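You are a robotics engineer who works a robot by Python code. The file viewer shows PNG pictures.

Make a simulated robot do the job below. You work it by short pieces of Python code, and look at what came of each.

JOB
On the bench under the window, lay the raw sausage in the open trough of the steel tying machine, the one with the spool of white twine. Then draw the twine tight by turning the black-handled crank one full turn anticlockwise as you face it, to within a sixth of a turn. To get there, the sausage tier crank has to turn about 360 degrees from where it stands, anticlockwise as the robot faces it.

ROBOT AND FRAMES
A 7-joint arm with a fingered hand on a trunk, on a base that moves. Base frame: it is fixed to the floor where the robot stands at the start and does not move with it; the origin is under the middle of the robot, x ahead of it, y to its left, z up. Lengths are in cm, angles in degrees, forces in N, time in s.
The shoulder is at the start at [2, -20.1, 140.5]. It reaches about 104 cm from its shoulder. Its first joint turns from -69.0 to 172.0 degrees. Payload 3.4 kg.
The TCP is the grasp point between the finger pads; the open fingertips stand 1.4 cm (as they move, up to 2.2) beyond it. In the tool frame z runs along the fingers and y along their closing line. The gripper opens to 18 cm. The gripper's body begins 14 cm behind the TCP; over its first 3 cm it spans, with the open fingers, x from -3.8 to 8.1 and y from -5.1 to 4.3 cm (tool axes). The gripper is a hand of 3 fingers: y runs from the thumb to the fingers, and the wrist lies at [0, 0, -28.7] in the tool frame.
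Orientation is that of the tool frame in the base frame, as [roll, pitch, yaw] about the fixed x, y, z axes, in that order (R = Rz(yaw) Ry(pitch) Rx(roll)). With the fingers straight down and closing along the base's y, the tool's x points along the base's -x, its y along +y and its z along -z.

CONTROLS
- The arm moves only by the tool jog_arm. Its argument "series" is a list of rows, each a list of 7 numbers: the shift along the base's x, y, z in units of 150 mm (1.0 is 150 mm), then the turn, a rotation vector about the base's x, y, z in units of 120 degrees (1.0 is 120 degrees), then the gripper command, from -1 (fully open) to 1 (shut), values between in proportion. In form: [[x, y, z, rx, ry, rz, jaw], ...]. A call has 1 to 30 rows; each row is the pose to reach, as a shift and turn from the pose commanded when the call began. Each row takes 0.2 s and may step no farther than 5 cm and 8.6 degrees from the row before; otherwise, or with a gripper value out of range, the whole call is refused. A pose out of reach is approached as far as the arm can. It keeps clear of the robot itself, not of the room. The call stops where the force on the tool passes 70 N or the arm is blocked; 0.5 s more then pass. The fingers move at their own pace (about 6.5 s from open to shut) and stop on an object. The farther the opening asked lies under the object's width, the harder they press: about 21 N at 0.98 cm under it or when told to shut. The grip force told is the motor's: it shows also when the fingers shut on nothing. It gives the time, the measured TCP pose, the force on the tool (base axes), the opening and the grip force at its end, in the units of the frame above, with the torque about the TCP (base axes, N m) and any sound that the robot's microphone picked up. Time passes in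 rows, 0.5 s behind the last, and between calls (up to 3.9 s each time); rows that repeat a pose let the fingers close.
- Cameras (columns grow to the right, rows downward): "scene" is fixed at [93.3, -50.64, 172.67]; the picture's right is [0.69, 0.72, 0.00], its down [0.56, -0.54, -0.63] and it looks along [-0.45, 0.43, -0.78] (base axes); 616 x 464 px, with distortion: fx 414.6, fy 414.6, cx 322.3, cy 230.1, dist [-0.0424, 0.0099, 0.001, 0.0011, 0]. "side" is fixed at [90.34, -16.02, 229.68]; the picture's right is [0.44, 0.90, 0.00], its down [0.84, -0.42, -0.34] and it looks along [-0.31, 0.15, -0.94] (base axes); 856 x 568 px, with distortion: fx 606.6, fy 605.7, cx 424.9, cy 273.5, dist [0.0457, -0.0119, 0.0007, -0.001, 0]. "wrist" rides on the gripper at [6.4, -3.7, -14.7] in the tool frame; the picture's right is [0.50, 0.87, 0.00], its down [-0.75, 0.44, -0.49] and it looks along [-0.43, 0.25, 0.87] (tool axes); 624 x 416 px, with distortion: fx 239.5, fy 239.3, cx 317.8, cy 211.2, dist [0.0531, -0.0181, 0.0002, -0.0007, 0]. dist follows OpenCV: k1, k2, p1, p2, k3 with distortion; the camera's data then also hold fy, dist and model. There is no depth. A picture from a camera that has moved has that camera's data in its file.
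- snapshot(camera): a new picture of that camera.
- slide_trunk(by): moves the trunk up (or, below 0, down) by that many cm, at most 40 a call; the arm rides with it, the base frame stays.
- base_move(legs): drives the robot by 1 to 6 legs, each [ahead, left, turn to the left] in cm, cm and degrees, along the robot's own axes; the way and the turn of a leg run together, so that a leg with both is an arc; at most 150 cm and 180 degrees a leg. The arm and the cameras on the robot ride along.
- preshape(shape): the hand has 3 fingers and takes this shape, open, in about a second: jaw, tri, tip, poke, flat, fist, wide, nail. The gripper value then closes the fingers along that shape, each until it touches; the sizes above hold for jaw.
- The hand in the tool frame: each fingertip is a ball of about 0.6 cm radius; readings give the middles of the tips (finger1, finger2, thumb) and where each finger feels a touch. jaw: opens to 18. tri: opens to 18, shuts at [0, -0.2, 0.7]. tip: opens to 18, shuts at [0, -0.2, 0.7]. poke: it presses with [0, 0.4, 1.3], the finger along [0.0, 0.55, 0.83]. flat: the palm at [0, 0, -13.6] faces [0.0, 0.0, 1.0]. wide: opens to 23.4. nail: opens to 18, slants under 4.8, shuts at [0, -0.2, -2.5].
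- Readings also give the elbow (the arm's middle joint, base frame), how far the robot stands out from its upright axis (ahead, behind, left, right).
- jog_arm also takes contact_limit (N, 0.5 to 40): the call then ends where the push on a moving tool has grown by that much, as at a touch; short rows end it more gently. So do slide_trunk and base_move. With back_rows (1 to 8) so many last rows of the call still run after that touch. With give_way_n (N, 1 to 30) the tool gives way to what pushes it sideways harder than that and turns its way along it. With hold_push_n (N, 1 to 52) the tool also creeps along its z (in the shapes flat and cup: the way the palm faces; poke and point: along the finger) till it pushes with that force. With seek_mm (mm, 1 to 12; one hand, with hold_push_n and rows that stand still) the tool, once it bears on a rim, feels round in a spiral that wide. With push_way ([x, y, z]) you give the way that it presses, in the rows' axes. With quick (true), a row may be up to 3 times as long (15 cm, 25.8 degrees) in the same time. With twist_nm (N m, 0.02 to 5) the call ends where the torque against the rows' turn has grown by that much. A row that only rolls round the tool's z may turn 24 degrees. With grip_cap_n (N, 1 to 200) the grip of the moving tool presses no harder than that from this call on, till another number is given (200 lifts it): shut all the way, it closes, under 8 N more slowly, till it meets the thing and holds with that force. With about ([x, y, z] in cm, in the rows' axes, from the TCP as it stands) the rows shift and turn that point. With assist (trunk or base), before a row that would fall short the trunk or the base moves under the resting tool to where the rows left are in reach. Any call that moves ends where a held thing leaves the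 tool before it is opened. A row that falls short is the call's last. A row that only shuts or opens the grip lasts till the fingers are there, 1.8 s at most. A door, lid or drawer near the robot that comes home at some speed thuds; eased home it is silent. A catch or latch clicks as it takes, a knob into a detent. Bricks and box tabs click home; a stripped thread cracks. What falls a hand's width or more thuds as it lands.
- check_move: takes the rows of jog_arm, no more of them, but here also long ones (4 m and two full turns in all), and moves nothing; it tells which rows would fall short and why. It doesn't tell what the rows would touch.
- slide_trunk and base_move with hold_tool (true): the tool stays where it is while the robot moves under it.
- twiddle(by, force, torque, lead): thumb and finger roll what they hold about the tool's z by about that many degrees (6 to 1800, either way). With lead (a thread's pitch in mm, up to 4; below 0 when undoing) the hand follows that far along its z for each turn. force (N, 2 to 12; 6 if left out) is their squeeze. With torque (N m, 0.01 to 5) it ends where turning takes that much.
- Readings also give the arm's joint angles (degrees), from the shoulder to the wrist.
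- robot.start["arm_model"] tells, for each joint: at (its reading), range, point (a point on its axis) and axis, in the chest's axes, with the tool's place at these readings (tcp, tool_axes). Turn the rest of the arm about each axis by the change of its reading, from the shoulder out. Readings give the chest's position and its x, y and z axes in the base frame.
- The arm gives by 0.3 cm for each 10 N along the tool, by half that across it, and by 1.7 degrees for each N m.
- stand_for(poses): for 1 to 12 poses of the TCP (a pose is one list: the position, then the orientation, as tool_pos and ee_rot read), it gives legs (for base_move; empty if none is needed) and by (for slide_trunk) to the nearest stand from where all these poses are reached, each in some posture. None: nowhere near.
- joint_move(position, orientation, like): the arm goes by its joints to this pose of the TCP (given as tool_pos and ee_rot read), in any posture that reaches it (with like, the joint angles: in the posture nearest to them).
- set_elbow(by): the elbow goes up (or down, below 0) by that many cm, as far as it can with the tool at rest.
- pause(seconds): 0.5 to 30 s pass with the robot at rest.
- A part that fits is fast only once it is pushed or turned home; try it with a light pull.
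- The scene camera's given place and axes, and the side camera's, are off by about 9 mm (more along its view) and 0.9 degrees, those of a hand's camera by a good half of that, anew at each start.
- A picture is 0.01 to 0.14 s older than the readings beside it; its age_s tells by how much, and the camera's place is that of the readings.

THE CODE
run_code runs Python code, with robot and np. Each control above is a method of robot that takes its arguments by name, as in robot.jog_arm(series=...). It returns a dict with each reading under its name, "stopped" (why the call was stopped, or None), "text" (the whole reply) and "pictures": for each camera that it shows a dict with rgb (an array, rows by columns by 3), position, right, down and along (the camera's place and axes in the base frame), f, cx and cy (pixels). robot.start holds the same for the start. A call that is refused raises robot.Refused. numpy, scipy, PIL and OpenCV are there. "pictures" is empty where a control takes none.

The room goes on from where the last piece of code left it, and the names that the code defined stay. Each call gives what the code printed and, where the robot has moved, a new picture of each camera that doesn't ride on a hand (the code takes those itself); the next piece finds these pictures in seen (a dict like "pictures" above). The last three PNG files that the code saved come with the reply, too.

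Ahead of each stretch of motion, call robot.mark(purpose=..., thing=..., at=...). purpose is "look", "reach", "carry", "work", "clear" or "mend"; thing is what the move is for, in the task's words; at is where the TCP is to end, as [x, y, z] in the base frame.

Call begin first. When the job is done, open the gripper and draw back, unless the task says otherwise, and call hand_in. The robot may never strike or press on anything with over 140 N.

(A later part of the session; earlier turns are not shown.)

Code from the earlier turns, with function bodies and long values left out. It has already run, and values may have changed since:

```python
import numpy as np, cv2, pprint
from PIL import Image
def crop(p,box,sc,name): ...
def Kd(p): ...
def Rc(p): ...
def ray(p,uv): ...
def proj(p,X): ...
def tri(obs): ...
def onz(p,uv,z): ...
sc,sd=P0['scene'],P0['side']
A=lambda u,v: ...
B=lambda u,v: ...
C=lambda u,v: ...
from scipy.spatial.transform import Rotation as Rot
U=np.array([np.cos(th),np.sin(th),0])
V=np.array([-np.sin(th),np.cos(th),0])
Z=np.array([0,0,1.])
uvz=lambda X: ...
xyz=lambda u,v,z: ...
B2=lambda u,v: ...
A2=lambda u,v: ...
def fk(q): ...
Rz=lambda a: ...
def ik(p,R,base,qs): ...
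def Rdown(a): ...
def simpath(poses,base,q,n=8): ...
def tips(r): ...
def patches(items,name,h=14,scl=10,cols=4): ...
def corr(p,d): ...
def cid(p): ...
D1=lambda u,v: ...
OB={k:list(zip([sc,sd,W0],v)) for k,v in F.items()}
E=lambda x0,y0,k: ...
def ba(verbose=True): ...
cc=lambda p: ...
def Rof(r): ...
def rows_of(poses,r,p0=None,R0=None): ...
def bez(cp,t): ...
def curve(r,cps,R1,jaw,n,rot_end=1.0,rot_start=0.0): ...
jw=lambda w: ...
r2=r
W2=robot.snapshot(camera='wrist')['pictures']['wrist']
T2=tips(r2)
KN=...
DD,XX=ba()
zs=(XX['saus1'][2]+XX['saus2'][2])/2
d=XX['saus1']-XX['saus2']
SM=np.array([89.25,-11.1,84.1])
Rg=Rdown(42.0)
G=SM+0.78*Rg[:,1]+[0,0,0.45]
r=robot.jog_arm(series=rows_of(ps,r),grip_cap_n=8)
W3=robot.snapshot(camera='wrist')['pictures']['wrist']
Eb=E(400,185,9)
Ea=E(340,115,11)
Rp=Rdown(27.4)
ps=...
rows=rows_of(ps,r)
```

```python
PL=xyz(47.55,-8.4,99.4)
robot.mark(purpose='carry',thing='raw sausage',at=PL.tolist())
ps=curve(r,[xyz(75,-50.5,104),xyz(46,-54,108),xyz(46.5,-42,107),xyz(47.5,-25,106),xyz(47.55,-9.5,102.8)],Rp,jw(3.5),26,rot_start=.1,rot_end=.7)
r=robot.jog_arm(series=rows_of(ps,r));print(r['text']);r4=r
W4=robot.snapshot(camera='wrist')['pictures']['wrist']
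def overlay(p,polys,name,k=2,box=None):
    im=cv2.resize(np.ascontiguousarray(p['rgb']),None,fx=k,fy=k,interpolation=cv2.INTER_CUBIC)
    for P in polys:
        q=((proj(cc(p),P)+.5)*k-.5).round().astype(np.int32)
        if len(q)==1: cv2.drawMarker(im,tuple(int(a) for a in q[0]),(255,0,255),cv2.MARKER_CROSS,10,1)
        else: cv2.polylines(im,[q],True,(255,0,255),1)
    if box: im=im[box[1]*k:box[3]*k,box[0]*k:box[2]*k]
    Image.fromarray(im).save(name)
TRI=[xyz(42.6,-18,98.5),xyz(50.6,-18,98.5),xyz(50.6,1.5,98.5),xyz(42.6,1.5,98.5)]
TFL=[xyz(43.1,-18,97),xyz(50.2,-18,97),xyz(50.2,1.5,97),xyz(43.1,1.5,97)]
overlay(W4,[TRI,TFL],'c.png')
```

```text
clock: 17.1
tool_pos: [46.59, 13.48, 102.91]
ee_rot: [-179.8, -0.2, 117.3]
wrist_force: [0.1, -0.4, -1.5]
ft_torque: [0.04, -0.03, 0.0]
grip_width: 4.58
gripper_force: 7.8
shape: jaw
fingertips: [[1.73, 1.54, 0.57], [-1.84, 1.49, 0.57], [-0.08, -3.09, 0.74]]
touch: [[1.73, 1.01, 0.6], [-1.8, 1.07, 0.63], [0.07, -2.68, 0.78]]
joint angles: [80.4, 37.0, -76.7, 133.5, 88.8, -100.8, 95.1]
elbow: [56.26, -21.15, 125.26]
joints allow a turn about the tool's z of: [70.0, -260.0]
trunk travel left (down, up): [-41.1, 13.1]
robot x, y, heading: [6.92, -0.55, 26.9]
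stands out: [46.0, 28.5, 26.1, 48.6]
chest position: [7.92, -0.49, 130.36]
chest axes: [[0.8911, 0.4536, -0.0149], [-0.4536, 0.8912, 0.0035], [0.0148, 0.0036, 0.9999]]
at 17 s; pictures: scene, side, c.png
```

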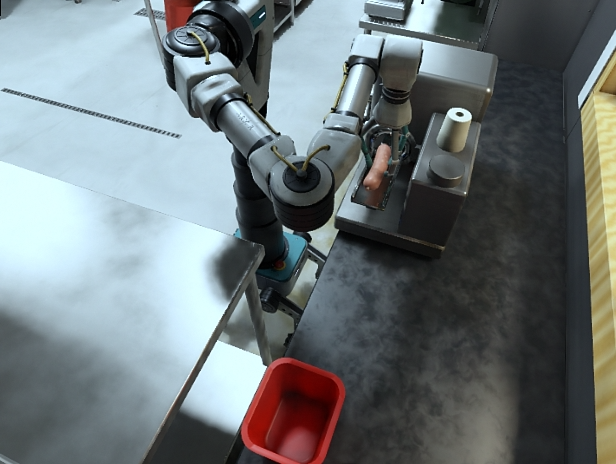

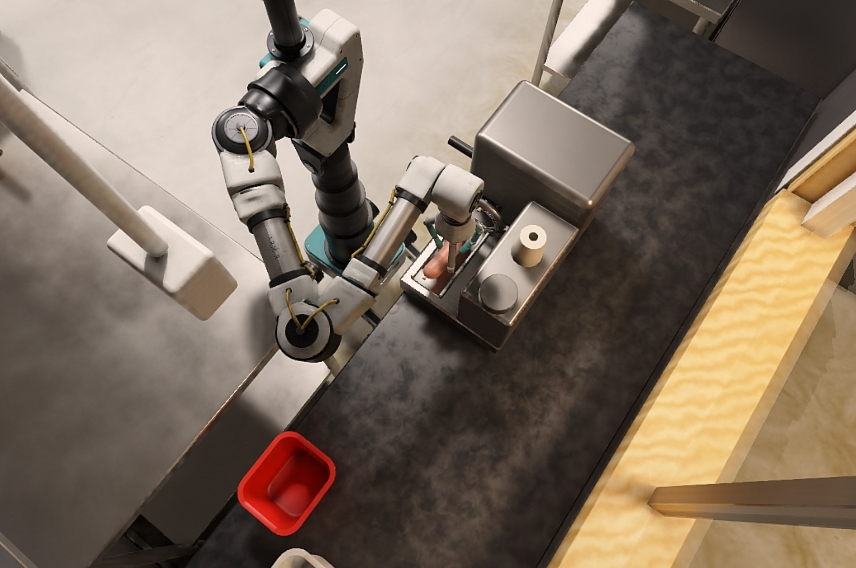

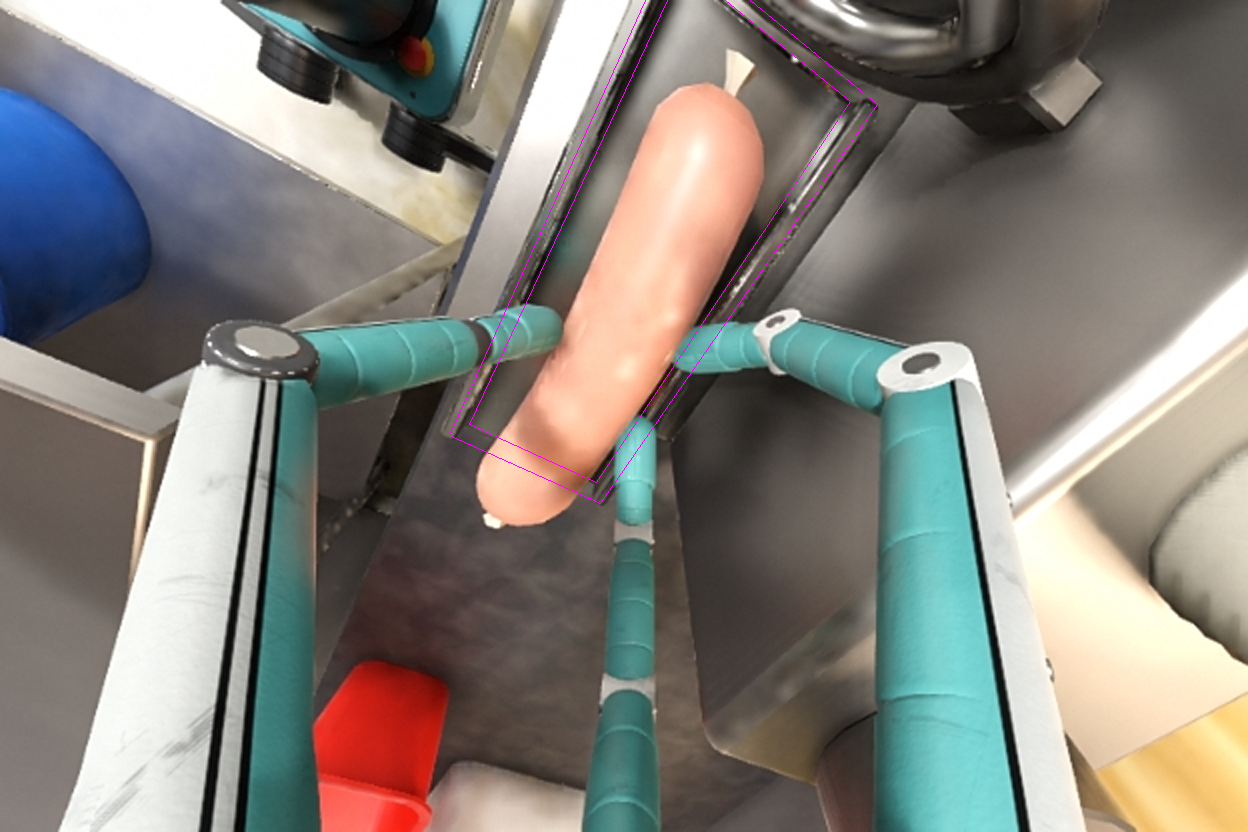

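```python
PL=xyz(47.35,-8.35,99.15)
robot.mark(purpose='carry',thing='raw sausage',at=PL.tolist())
ps=curve(r,[PL+[0,0,2],PL],Rp,jw(3.5),10)
r=robot.jog_arm(series=rows_of(ps,r),contact_limit=2.5);print(r['text']);r5=r;print(uvz(np.array(r['tool_pos'])))
W5=robot.snapshot(camera='wrist')['pictures']['wrist']
overlay(W5,[TRI,TFL],'c.png')
```

```text
clock: 19.7
tool_pos: [45.79, 14.23, 99.68]
ee_rot: [-179.8, 0.3, 117.2]
wrist_force: [-0.4, -0.2, -1.0]
ft_torque: [0.0, 0.01, 0.02]
grip_width: 4.58
gripper_force: 8.0
shape: jaw
fingertips: [[1.73, 1.54, 0.57], [-1.79, 1.55, 0.51], [-0.08, -3.09, 0.74]]
touch: [[1.87, 1.0, 0.53], [-1.73, 1.13, 0.7], [-0.01, -2.73, 0.78]]
joint angles: [77.4, 35.6, -79.8, 133.0, 83.7, -99.6, 95.7]
elbow: [56.35, -20.7, 123.46]
joints allow a turn about the tool's z of: [80.0, -260.0]
trunk travel left (down, up): [-41.0, 13.2]
robot x, y, heading: [6.92, -0.55, 26.9]
stands out: [45.7, 28.5, 26.1, 47.5]
chest position: [7.89, -0.48, 130.36]
chest axes: [[0.8911, 0.4535, -0.0147], [-0.4535, 0.8912, 0.0034], [0.0147, 0.0037, 0.9999]]
stopped in row 10: the force on the tool changed by as much as was asked; the commanded pose now lies on the row's line, as far along as the tool got
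[47.2  -8.44 99.68]
at 20 s; pictures: scene, side, c.png
```

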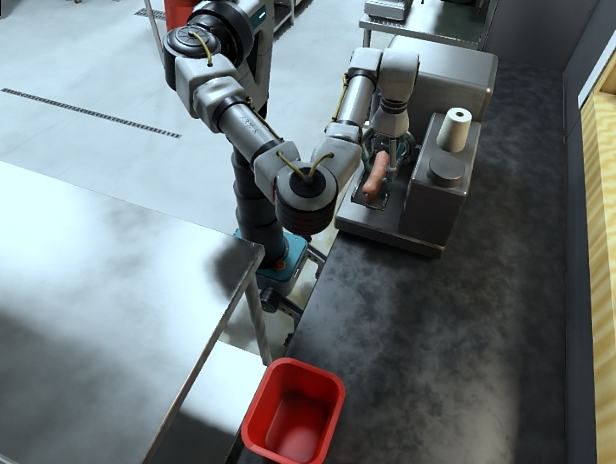

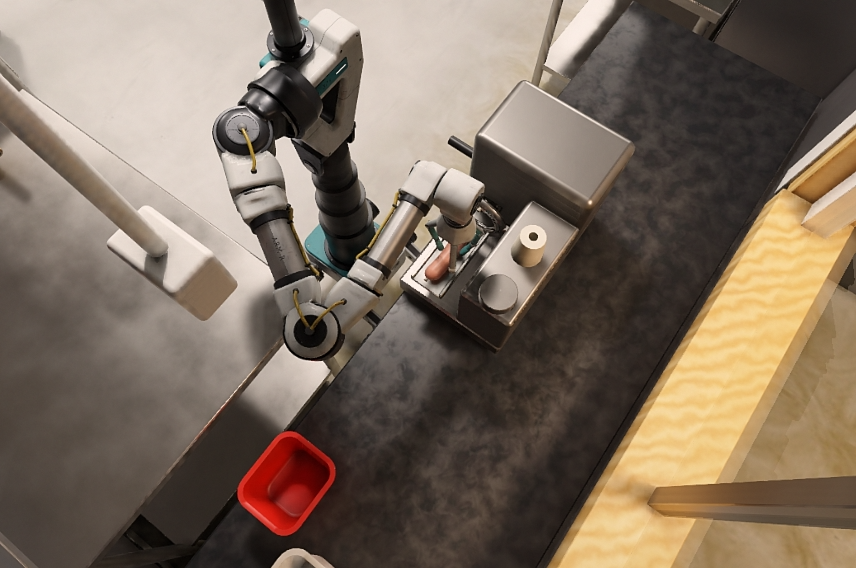

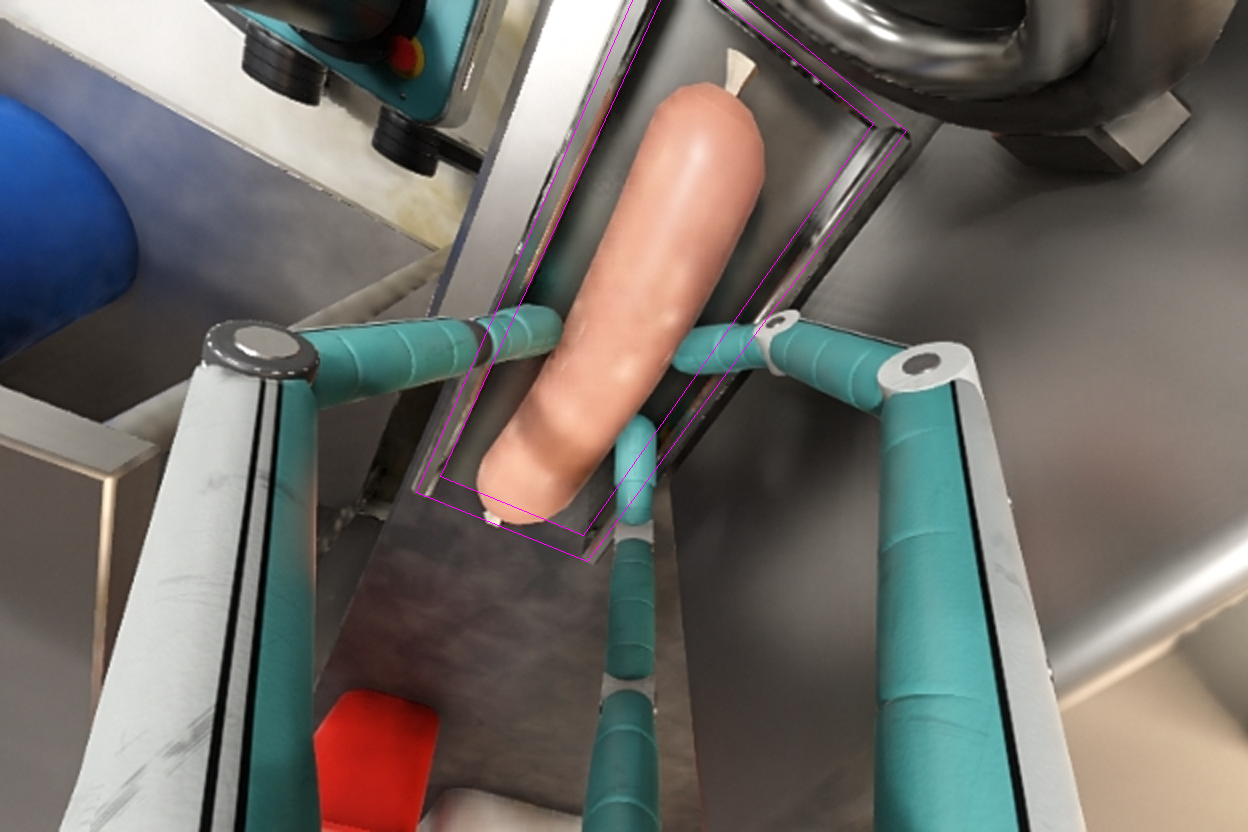

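```python
UP=xyz(44.5,-9.5,108)
robot.mark(purpose='clear',thing='raw sausage',at=UP.tolist())
p0=np.array(r['tool_pos'])
ps=[(p0,Rof(r),jw(5.7))]+curve(r,[p0+[0,0,6],UP],Rp,jw(7.5),8)
ps[1]=(ps[1][0],ps[1][1],jw(5.7));ps[2]=(ps[2][0],ps[2][1],jw(6.0))
r=robot.jog_arm(series=rows_of(ps,r));print(r['text']);r6=r
W6=robot.snapshot(camera='wrist')['pictures']['wrist']
crop(W6,(0,0,624,416),2,'c.png')
Rh=np.c_[V,Z,U]
for ub,vb in [(-35,19),(-38,22)]:
    base=(xyz(ub+.8,vb-.3,130.4),26.9);print(ub,vb)
    P=[(np.array(r['tool_pos'])+xyz(ub-5.9,vb+3.7,0),Rp),(xyz(18,20,96),Rh),(xyz(31,20,93),Rh)]+[(xyz(31,20-9*np.sin(a),102-9*np.cos(a)),Rh) for a in np.radians([90,180,270,360])]
    simpath(P,base,np.array(r['joint angles']))
```

```text
clock: 22.4
tool_pos: [43.92, 12.14, 107.9]
ee_rot: [180.0, 0.2, 117.2]
wrist_force: [-0.1, -0.5, -0.3]
ft_torque: [0.01, 0.01, 0.03]
grip_width: 7.49
gripper_force: 0.1
shape: jaw
fingertips: [[3.84, 2.15, 0.63], [-3.77, 2.21, 0.67], [0.03, -4.32, 0.71]]
joint angles: [88.4, 37.4, -75.2, 137.2, 98.5, -100.8, 100.1]
elbow: [56.65, -21.37, 130.05]
joints allow a turn about the tool's z of: [70.0, -270.0]
trunk travel left (down, up): [-41.0, 13.2]
robot x, y, heading: [6.92, -0.55, 26.9]
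stands out: [43.3, 28.5, 26.1, 48.9]
chest position: [7.88, -0.51, 130.38]
chest axes: [[0.8911, 0.4535, -0.0145], [-0.4535, 0.8912, 0.0035], [0.0145, 0.0035, 0.9999]]
-35 19
[18. 20. 96.] [  45.   25. -111.  106.  -51.  -98.  110.] err 2.32 elbow [ -7.92 -14.69 104.45]
[31. 20. 93.] [  51.   22. -107.   87.  -44.  -82.  120.] err 0.00 elbow [ -4.79 -12.43 106.56]
[ 31.  11. 102.] [  57.   38. -105.  106.  -42.  -80.  115.] err 0.00 elbow [ -6.22 -22.23 112.5 ]
[ 31.  20. 111.] [  62.   27. -100.  110.  -32.  -88.  102.] err 0.00 elbow [ -1.43 -15.67 113.52]
[ 31.  29. 102.] [  56.   12. -104.   91.  -36.  -88.  108.] err 0.00 elbow [ -1.29  -6.11 108.7 ]
[31. 20. 93.] [  52.   22. -109.   87.  -43.  -83.  121.] err 0.00 elbow [ -4.25 -12.31 107.14]
-38 22
[18. 20. 96.] [  41.   30. -102.  105.  -54.  -88.  109.] err 1.89 elbow [-13.53 -14.78 103.96]
[31. 20. 93.] [ 47.  25. -99.  84. -49. -74. 119.] err 0.00 elbow [ -9.56 -11.37 105.62]
[ 31.  11. 102.] [ 52.  41. -96. 102. -45. -71. 114.] err 0.00 elbow [-11.42 -20.78 111.37]
[ 31.  20. 111.] [ 58.  31. -93. 108. -34. -80. 100.] err 0.00 elbow [ -6.46 -14.84 112.04]
[ 31.  29. 102.] [ 53.  16. -97.  89. -40. -81. 106.] err 0.00 elbow [ -5.79  -5.56 107.38]
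[31. 20. 93.] [  49.   25. -101.   84.  -47.  -75.  120.] err 0.00 elbow [ -8.97 -11.34 106.24]
at 22 s; pictures: scene, side, c.png
```

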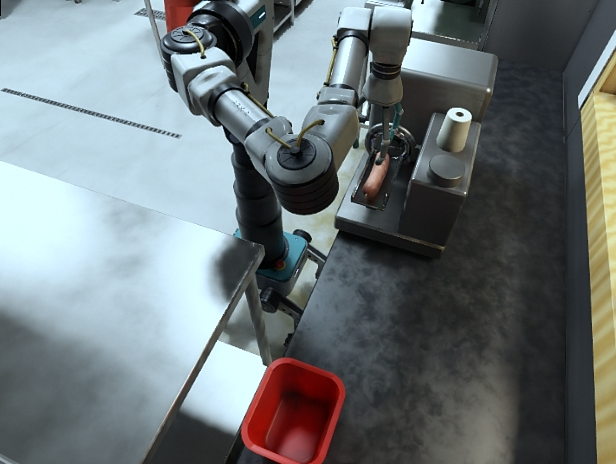

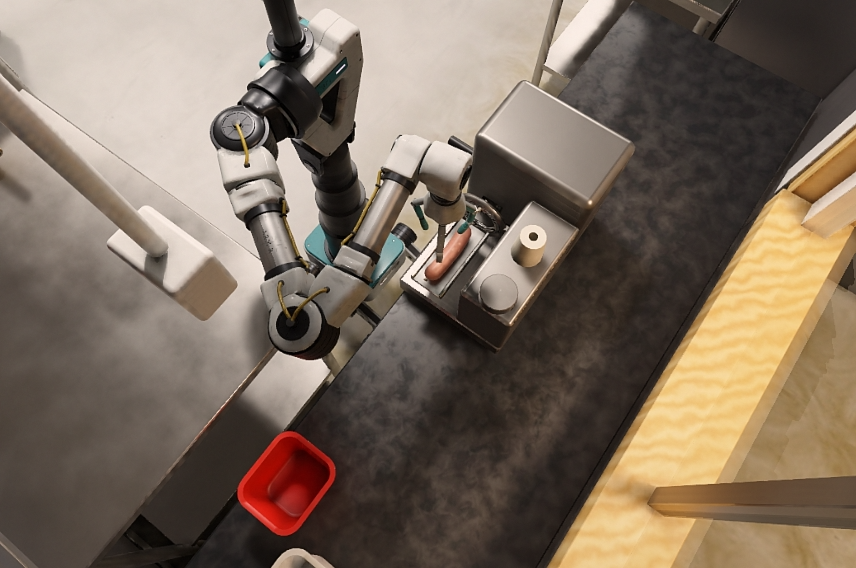

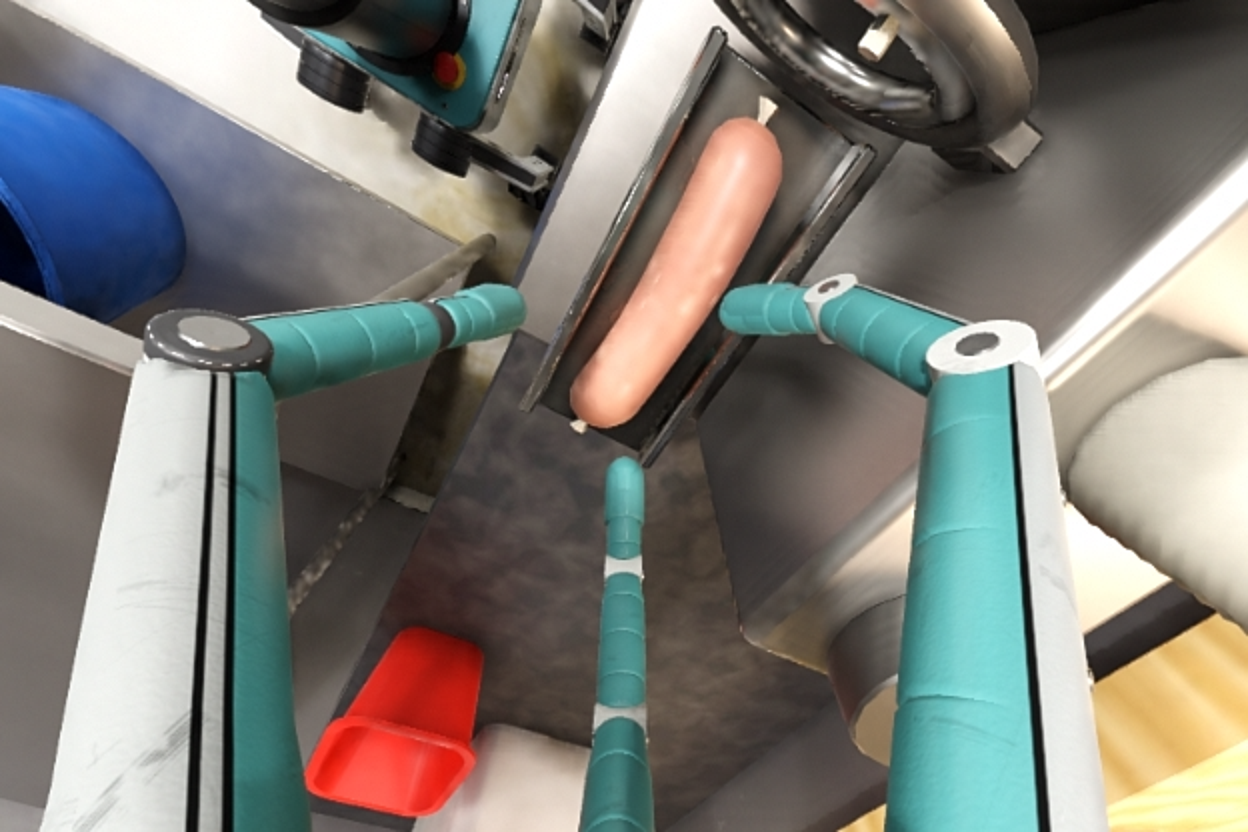

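```python
def wpath(p0,R0,p1,R1,n,d=22):
    rv=Rot.from_matrix(R1@R0.T).as_rotvec();w0=p0-d*R0[:,2];w1=p1-d*R1[:,2];out=[]
    for i in range(1,n+1):
        t=i/n;e=0.3*t+0.7*(3*t*t-2*t**3);R=Rot.from_rotvec(rv*e).as_matrix()@R0
        out.append((w0+(w1-w0)*e+d*R[:,2],R))
    return out
for ub,vb in [(-42,20),(-44,28),(-46,32)]:
    base=(xyz(ub+.8,vb-.3,130.4),26.9);print(ub,vb)
    q=np.array(r['joint angles'])
    for i,(p,R) in enumerate(wpath(np.array(r['tool_pos'])+xyz(ub-5.9,vb+3.7,0),Rp,xyz(19,20,96),Rh,16,26)):
        q,e,pts=ik(p,R,base,q)
        if i%3==0: print('  ',uvz(p),q.round(0),round(e,2))
    P=[(xyz(19,20,96),Rh),(xyz(31,20,93),Rh)]+[(xyz(31,20-9*np.sin(a),102-9*np.cos(a)),Rh) for a in np.radians([90,180,270,360])]
    simpath(P,base,q)
crop(sc,(330,80,390,135),16,'a.png')
o,v=ray(cc(sc),A(245,387))
for u in (35,36,37,38): print(uvz(o+v*(u-o@U)/(v@U)))
```

```text
-42 20
   [ -2.33  14.42 106.91] [ 86.  39. -77. 138.  94. -99.  98.] 0.0
   [  3.43  15.32 101.99] [ 81.  38. -87. 139.  67. -96.  99.] 0.0
   [10.95 16.65 97.49] [  74.   36. -101.  134.   30.  -92.  102.] 0.0
   [16.73 18.08 95.63] [  68.   31. -112.  122.   -4.  -89.  109.] 0.0
   [18.98 19.31 95.67] [  64.   26. -119.  109.  -27.  -92.  118.] 0.0
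   [19. 20. 96.] [  61.   23. -122.  100.  -37.  -96.  123.] 0.0
[31. 20. 93.] [  63.   17. -121.   78.  -32.  -79.  132.] err 0.00 elbow [ -6.92  -8.91 112.29]
[ 31.  11. 102.] [  72.   33. -120.   96.  -33.  -77.  128.] err 0.00 elbow [ -8.23 -18.88 118.99]
[ 31.  20. 111.] [  78.   25. -114.  102.  -22.  -83.  117.] err 0.00 elbow [ -4.78 -13.69 121.72]
[ 31.  29. 102.] [  69.   10. -117.   83.  -23.  -84.  121.] err 0.00 elbow [ -4.23  -3.69 115.7 ]
[31. 20. 93.] [  64.   17. -123.   78.  -31.  -80.  133.] err 0.00 elbow [ -6.57  -8.68 112.8 ]
-44 28
   [ -4.28  22.21 106.91] [ 86.  39. -77. 138.  94. -99.  98.] 0.0
   [  1.8   21.85 101.99] [ 81.  41. -86. 140.  67. -96.  97.] 0.0
   [ 9.79 21.32 97.49] [ 72.  41. -99. 135.  29. -89.  98.] 0.0
   [16.06 20.76 95.63] [  65.   40. -109.  123.   -7.  -83.  105.] 0.0
   [18.74 20.27 95.67] [  60.   38. -113.  110.  -33.  -83.  117.] 0.0
   [19. 20. 96.] [  57.   35. -116.  101.  -44.  -86.  123.] 0.0
[31. 20. 93.] [  60.   27. -114.   78.  -41.  -71.  133.] err 0.00 elbow [-11.57  -7.14 111.95]
[ 31.  11. 102.] [  68.   43. -113.   94.  -40.  -66.  130.] err 0.00 elbow [-14.38 -16.17 118.5 ]
[ 31.  20. 111.] [  74.   36. -109.  102.  -28.  -74.  116.] err 0.00 elbow [-10.49 -12.22 120.73]
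[ 31.  29. 102.] [  66.   21. -111.   86.  -30.  -77.  120.] err 0.00 elbow [ -8.25  -2.92 114.8 ]
[31. 20. 93.] [  61.   27. -116.   78.  -40.  -72.  134.] err 0.00 elbow [-11.15  -6.97 112.5 ]
-46 32
   [ -6.23  26.1  106.91] [ 86.  39. -77. 138.  94. -99.  98.] 0.0
   [  0.16  25.11 101.99] [ 80.  42. -86. 139.  67. -95.  95.] 0.0
   [ 8.62 23.66 97.49] [ 72.  44. -98. 135.  29. -87.  95.] 0.0
   [15.4  22.09 95.63] [  63.   44. -106.  122.   -8.  -78.  103.] 0.0
   [18.49 20.76 95.67] [  58.   42. -109.  108.  -35.  -76.  116.] 0.0
   [19. 20. 96.] [  56.   41. -111.  100.  -47.  -79.  125.] 0.0
[31. 20. 93.] [  59.   31. -110.   75.  -45.  -65.  135.] err 0.00 elbow [-14.83  -5.25 111.84]
[ 31.  11. 102.] [  66.   46. -108.   89.  -44.  -59.  132.] err 0.00 elbow [-17.99 -13.72 118.24]
[ 31.  20. 111.] [  72.   40. -106.  100.  -30.  -67.  116.] err 0.00 elbow [-14.27 -10.53 120.39]
[ 31.  29. 102.] [  65.   25. -108.   85.  -33.  -72.  121.] err 0.00 elbow [-11.48  -1.75 114.53]
[31. 20. 93.] [  60.   31. -112.   76.  -44.  -66.  136.] err 0.00 elbow [-14.39  -5.12 112.41]
[35.   22.81 99.78]
[ 36.    18.18 102.87]
[ 37.    13.55 105.95]
[ 38.     8.92 109.03]
at 22 s; pictures: a.png
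```

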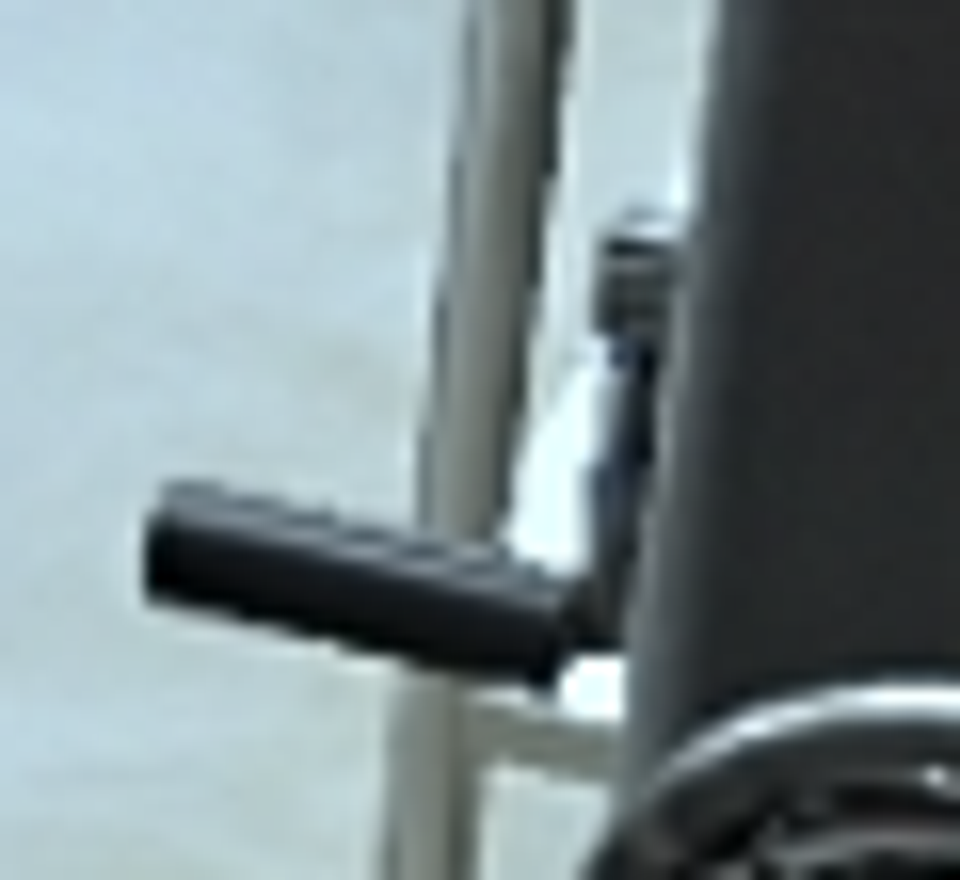

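```python
robot.mark(purpose='reach',thing='black-handled crank',at=xyz(31,20,93.4).tolist())
r=robot.base_move(legs=[[-50,30.5,0]]);print(r['text']);r7=r
W7=robot.snapshot(camera='wrist')['pictures']['wrist']
crop(W7,(0,0,624,416),2,'c.png')
ps=[(p,R,jw(7.5)) for p,R in wpath(np.array(r['tool_pos']),Rof(r),xyz(20,20,94.5),Rh,17,23)]
for p,_,_ in ps[::2]:print(uvz(p))
rows=rows_of(ps,r);print(robot.check_move(series=rows)['text'])
```

```text
clock: 26.0
tool_pos: [-15.49, 16.89, 107.97]
ee_rot: [180.0, 0.1, 116.7]
wrist_force: [0.3, 0.3, -0.8]
ft_torque: [0.01, -0.03, 0.02]
grip_width: 7.49
gripper_force: 0.0
shape: jaw
fingertips: [[3.84, 2.15, 0.63], [-3.77, 2.21, 0.67], [0.03, -4.32, 0.71]]
joint angles: [88.3, 37.7, -75.2, 137.3, 98.5, -100.8, 99.9]
elbow: [-3.37, -16.78, 130.01]
trunk travel left (down, up): [-41.1, 13.2]
robot x, y, heading: [-52.68, 5.0, 26.4]
stands out: [43.4, 27.3, 26.7, 49.1]
chest position: [-51.72, 4.7, 130.47]
chest axes: [[0.8954, 0.4451, -0.0146], [-0.4451, 0.8955, 0.0031], [0.0145, 0.0037, 0.9999]]
[ -5.02  22.07 107.09]
[ -1.67  21.87 104.28]
[  2.99  21.58 100.97]
[ 8.14 21.26 98.06]
[12.87 20.92 96.07]
[16.48 20.6  95.03]
[18.7  20.33 94.63]
[19.71 20.12 94.52]
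[20.  20.  94.5]
every row is in reach
fingertips at the last pose, as now bent (base frame): [[7.4, 30.7, 96.7], [10.9, 23.9, 96.7], [9.2, 27.3, 90.1]]
at 26 s; pictures: scene, side, c.png
```

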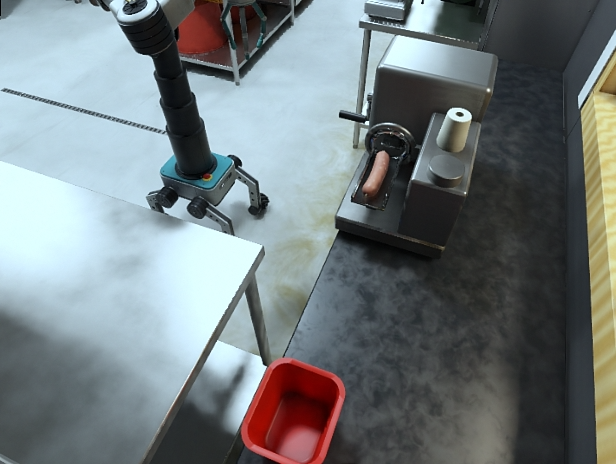

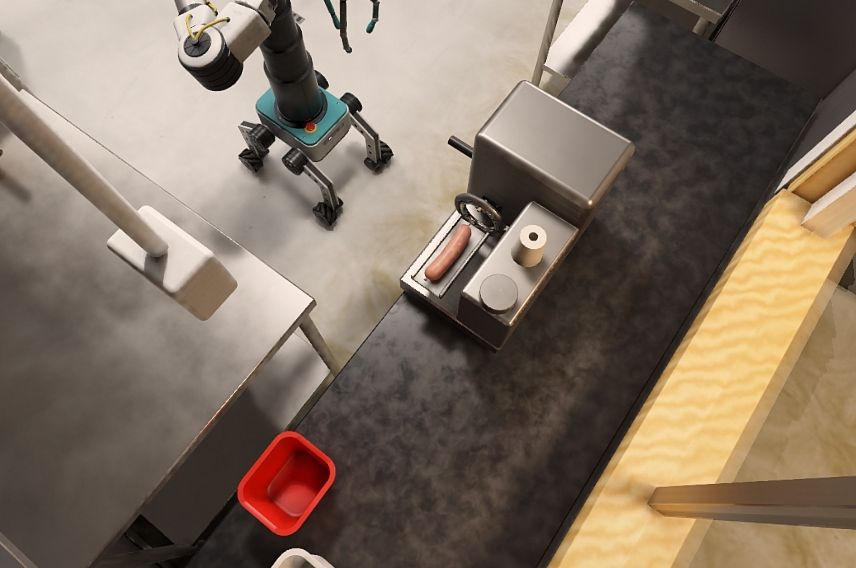

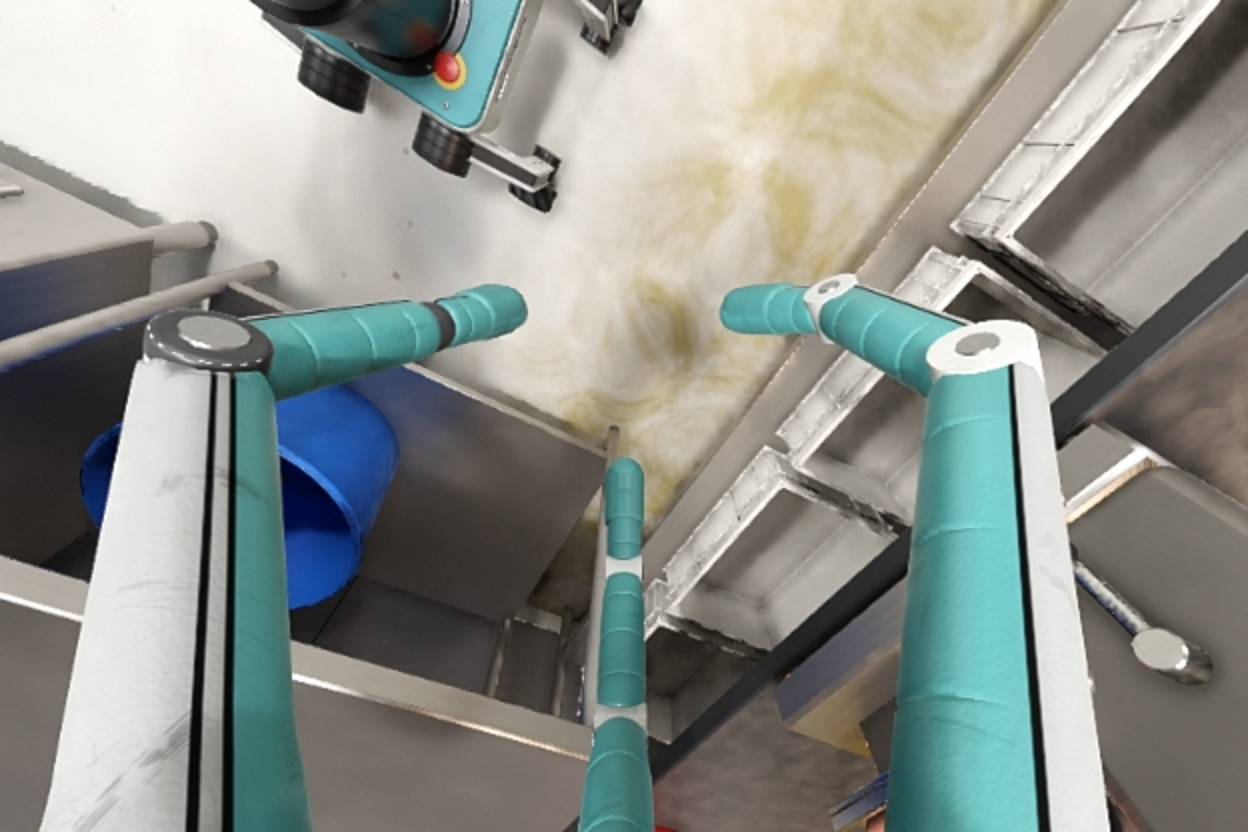

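```python
ps=[(p,R,jw(6.5)) for p,R in wpath(np.array(r['tool_pos']),Rof(r),xyz(20,20,94),Rh,17,23)]
r=robot.jog_arm(series=rows_of(ps,r));print(r['text']);r8=r
W8=robot.snapshot(camera='wrist')['pictures']['wrist']
crop(W8,(0,0,624,416),2,'c.png')
it=[]
for nm,p in [('sc',robot.snapshot(camera='scene')['pictures']['scene']),('sd',robot.snapshot(camera='side')['pictures']['side']),('w',W8)]:
    for i,uv in enumerate(proj(cc(p),tips(r))): it.append((p,uv,nm+' %d'%i))
it.append((W7,C(1160,650),'hub'))
patches(it,'a.png')
```

```text
clock: 30.5
tool_pos: [8.59, 27.0, 93.92]
ee_rot: [90.2, 0.1, 117.2]
wrist_force: [0.9, 0.3, -0.1]
ft_torque: [-0.02, 0.04, 0.04]
grip_width: 6.52
gripper_force: 0.1
shape: jaw
fingertips: [[3.48, 1.93, 0.77], [-3.35, 1.86, 0.68], [-0.09, -3.9, 0.63]]
joint angles: [57.1, 32.9, -114.9, 96.4, -44.5, -83.8, 124.6]
elbow: [-8.73, -16.4, 110.57]
joints allow a turn about the tool's z of: [60.0, -310.0]
trunk travel left (down, up): [-41.1, 13.2]
robot x, y, heading: [-52.67, 5.02, 26.4]
stands out: [66.2, 27.2, 26.7, 47.2]
chest position: [-51.71, 4.66, 130.47]
chest axes: [[0.8953, 0.4452, -0.0145], [-0.4452, 0.8954, 0.0036], [0.0146, 0.0033, 0.9999]]
at 30 s; pictures: scene, side, c.png, a.png
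```

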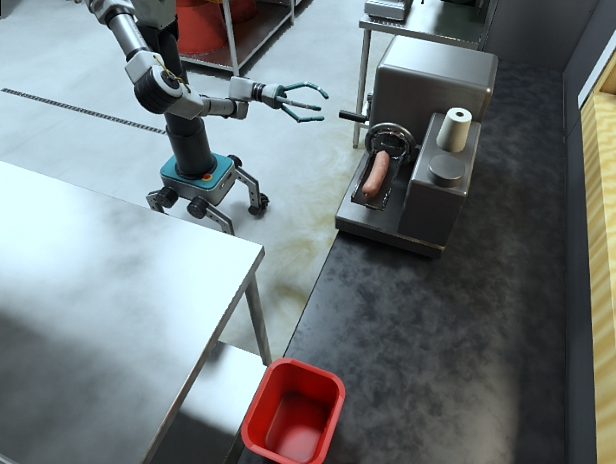

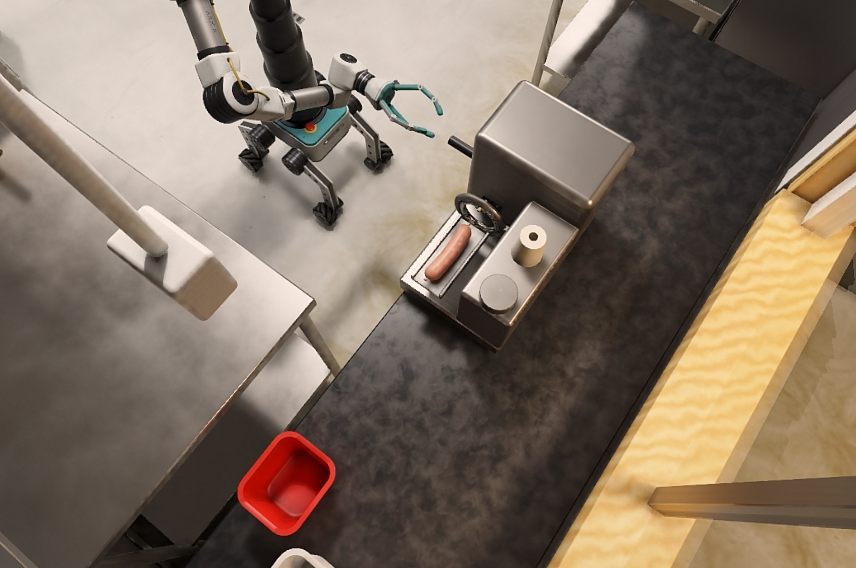

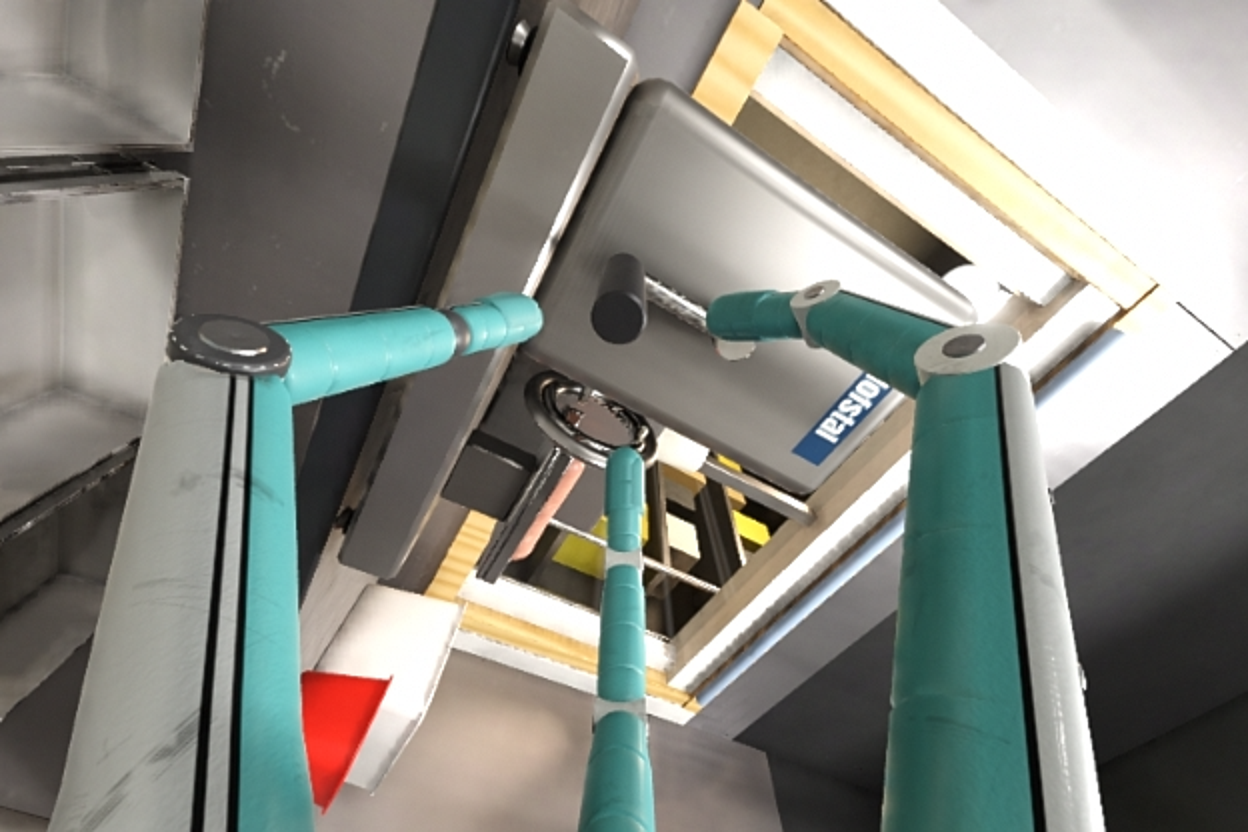

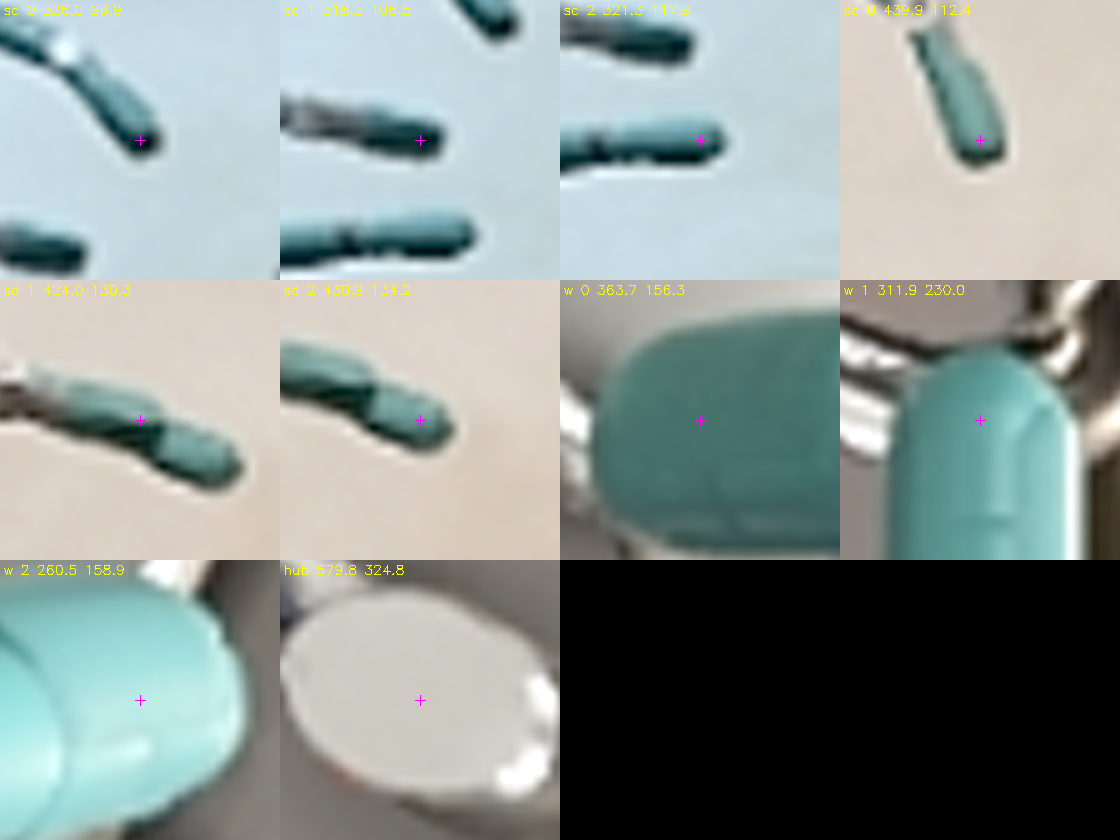

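```python
def onu(p,uv,u):
    o,v=ray(cc(p),uv);return uvz(o+v*(u-o@U)/(v@U))
Ec=E(330,80,16)
Xh,e=tri([(cc(sc),Ec(155,545)),(cc(sd),B(243,278)),(cc(W8),C(617,318))]);print('handle end',uvz(Xh),e)
Xc,e=tri([(cc(sc),Ec(602,275)),(cc(W7),(578.3,324.0)),(cc(W8),C(736,340))]);print('hub',uvz(Xc),e)
for u in (35,35.5,36): print(onu(W7,(578.3,324),u),onu(W8,C(736,340),u),onu(W8,C(625,273),u-.5))
def circ(u,v,z,rad): return [xyz(u,v+rad*np.cos(a),z+rad*np.sin(a)) for a in np.linspace(0,2*np.pi,40)]
h=uvz(Xh);c=uvz(Xc)
pl=[circ(*h,1.2),circ(35,h[1],h[2],1.2),circ(*c,1.4)]
overlay(W8,pl,'a.png',8,(280,110,400,200));overlay(W7,pl,'b.png',8,(520,260,624,360));crop(W8,(280,110,400,200),8,'c.png')
```

```text
handle end [26.86 19.76 93.49] [0.08, 0.11, 0.05]
hub [ 35.22  19.79 101.91] [0.11, 0.06, 0.13]
[ 35.    19.78 102.04] [ 35.    19.96 101.88] [34.5  20.08 93.5 ]
[ 35.5   19.68 101.81] [ 35.5   19.85 102.07] [35.   19.98 93.54]
[ 36.    19.59 101.57] [ 36.    19.75 102.25] [35.5  19.87 93.59]
at 30 s; pictures: a.png, b.png, c.png
```

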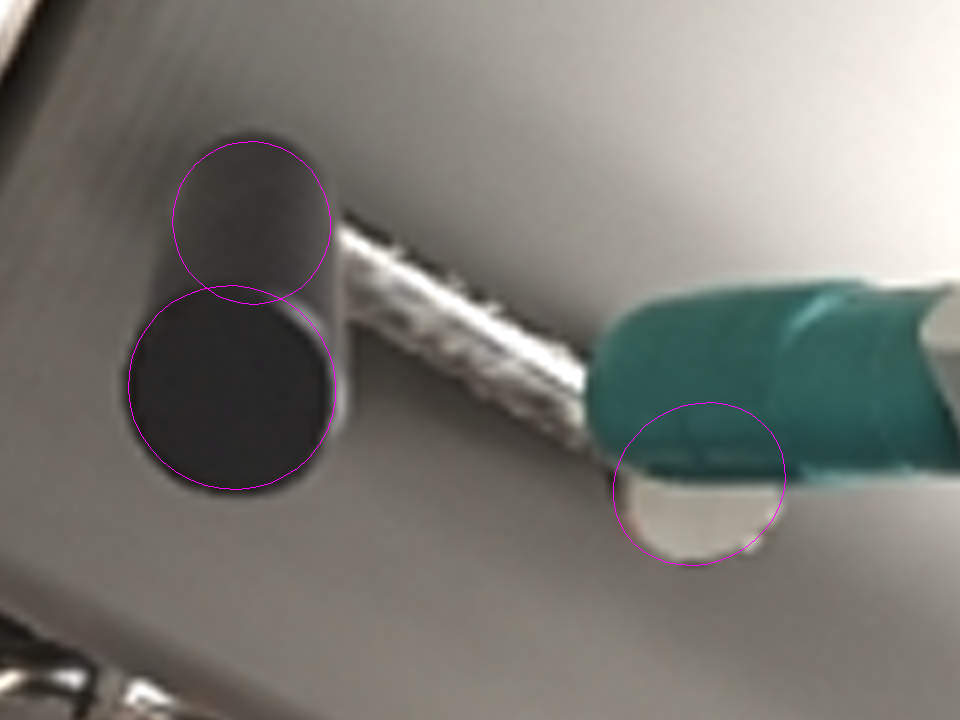

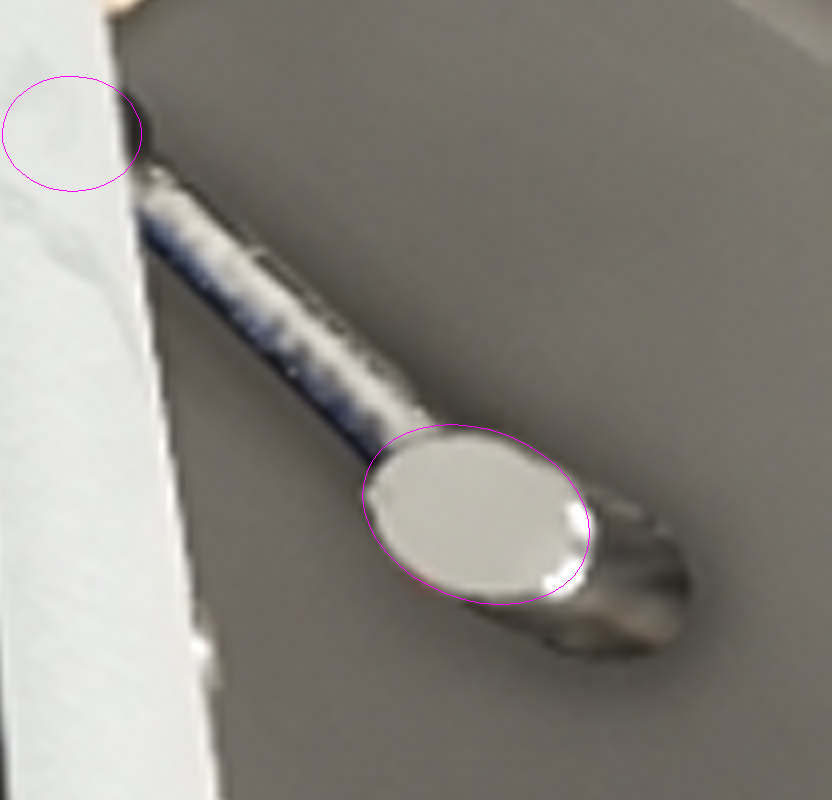

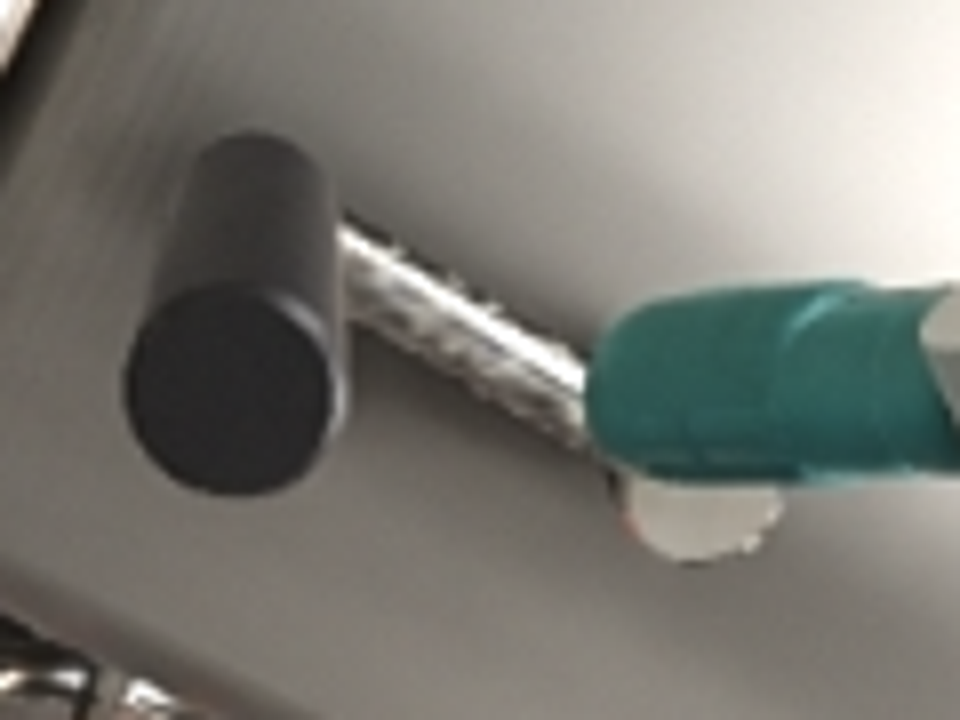

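```python
H0=xyz(31,19.8,93.5)
robot.mark(purpose='reach',thing='black-handled crank',at=H0.tolist())
ps=curve(r,[xyz(24,19.8,93.5),H0],Rh,jw(4.5),7)+[(H0,Rh,jw(1.5))]*2
r=robot.jog_arm(series=rows_of(ps,r),grip_cap_n=14);print(r['text']);r9=r
W9=robot.snapshot(camera='wrist')['pictures']['wrist']
crop(W9,(0,0,624,416),2,'c.png');print(uvz(np.array(r['tool_pos'])))
RAD=8.45
cpos=lambda a:H0+xyz(0,-RAD*np.sin(np.radians(a)),RAD*(1-np.cos(np.radians(a))))
print(robot.check_move(series=rows_of([(cpos(a),Rh,jw(1.5)) for a in np.linspace(12,360,30)],r,H0,Rh))['text'])
```

```text
clock: 33.6
tool_pos: [18.28, 31.88, 93.47]
ee_rot: [89.5, 0.0, 117.5]
wrist_force: [1.9, 1.7, 0.8]
mean force: [1.3, 1.58, 0.57]
ft_torque: [-0.02, -0.02, 0.02]
grip_width: 2.45
gripper_force: 12.8
shape: jaw
fingertips: [[1.52, 0.91, 0.75], [-1.48, 0.75, 0.77], [-0.01, -1.47, 0.56]]
touch: [[1.22, 0.72, 0.71], [-1.09, 0.67, 0.71], [-0.04, -1.19, 0.55]]
joint angles: [61.1, 27.2, -113.1, 78.2, -41.4, -70.5, 131.8]
elbow: [-7.61, -11.9, 111.55]
joints allow a turn about the tool's z of: [50.0, -320.0]
trunk travel left (down, up): [-41.1, 13.2]
robot x, y, heading: [-52.67, 5.02, 26.4]
stands out: [77.0, 27.2, 26.7, 43.9]
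chest position: [-51.6, 4.65, 130.37]
chest axes: [[0.8953, 0.4452, -0.0152], [-0.4452, 0.8954, 0.0033], [0.0151, 0.0039, 0.9999]]
[30.9  19.89 93.47]
every row is in reach
fingertips at the last pose, as now bent (base frame): [[18.3, 33.5, 94.4], [19.7, 30.8, 94.3], [18.9, 32.1, 92.0]]
at 34 s; pictures: scene, side, c.png
```

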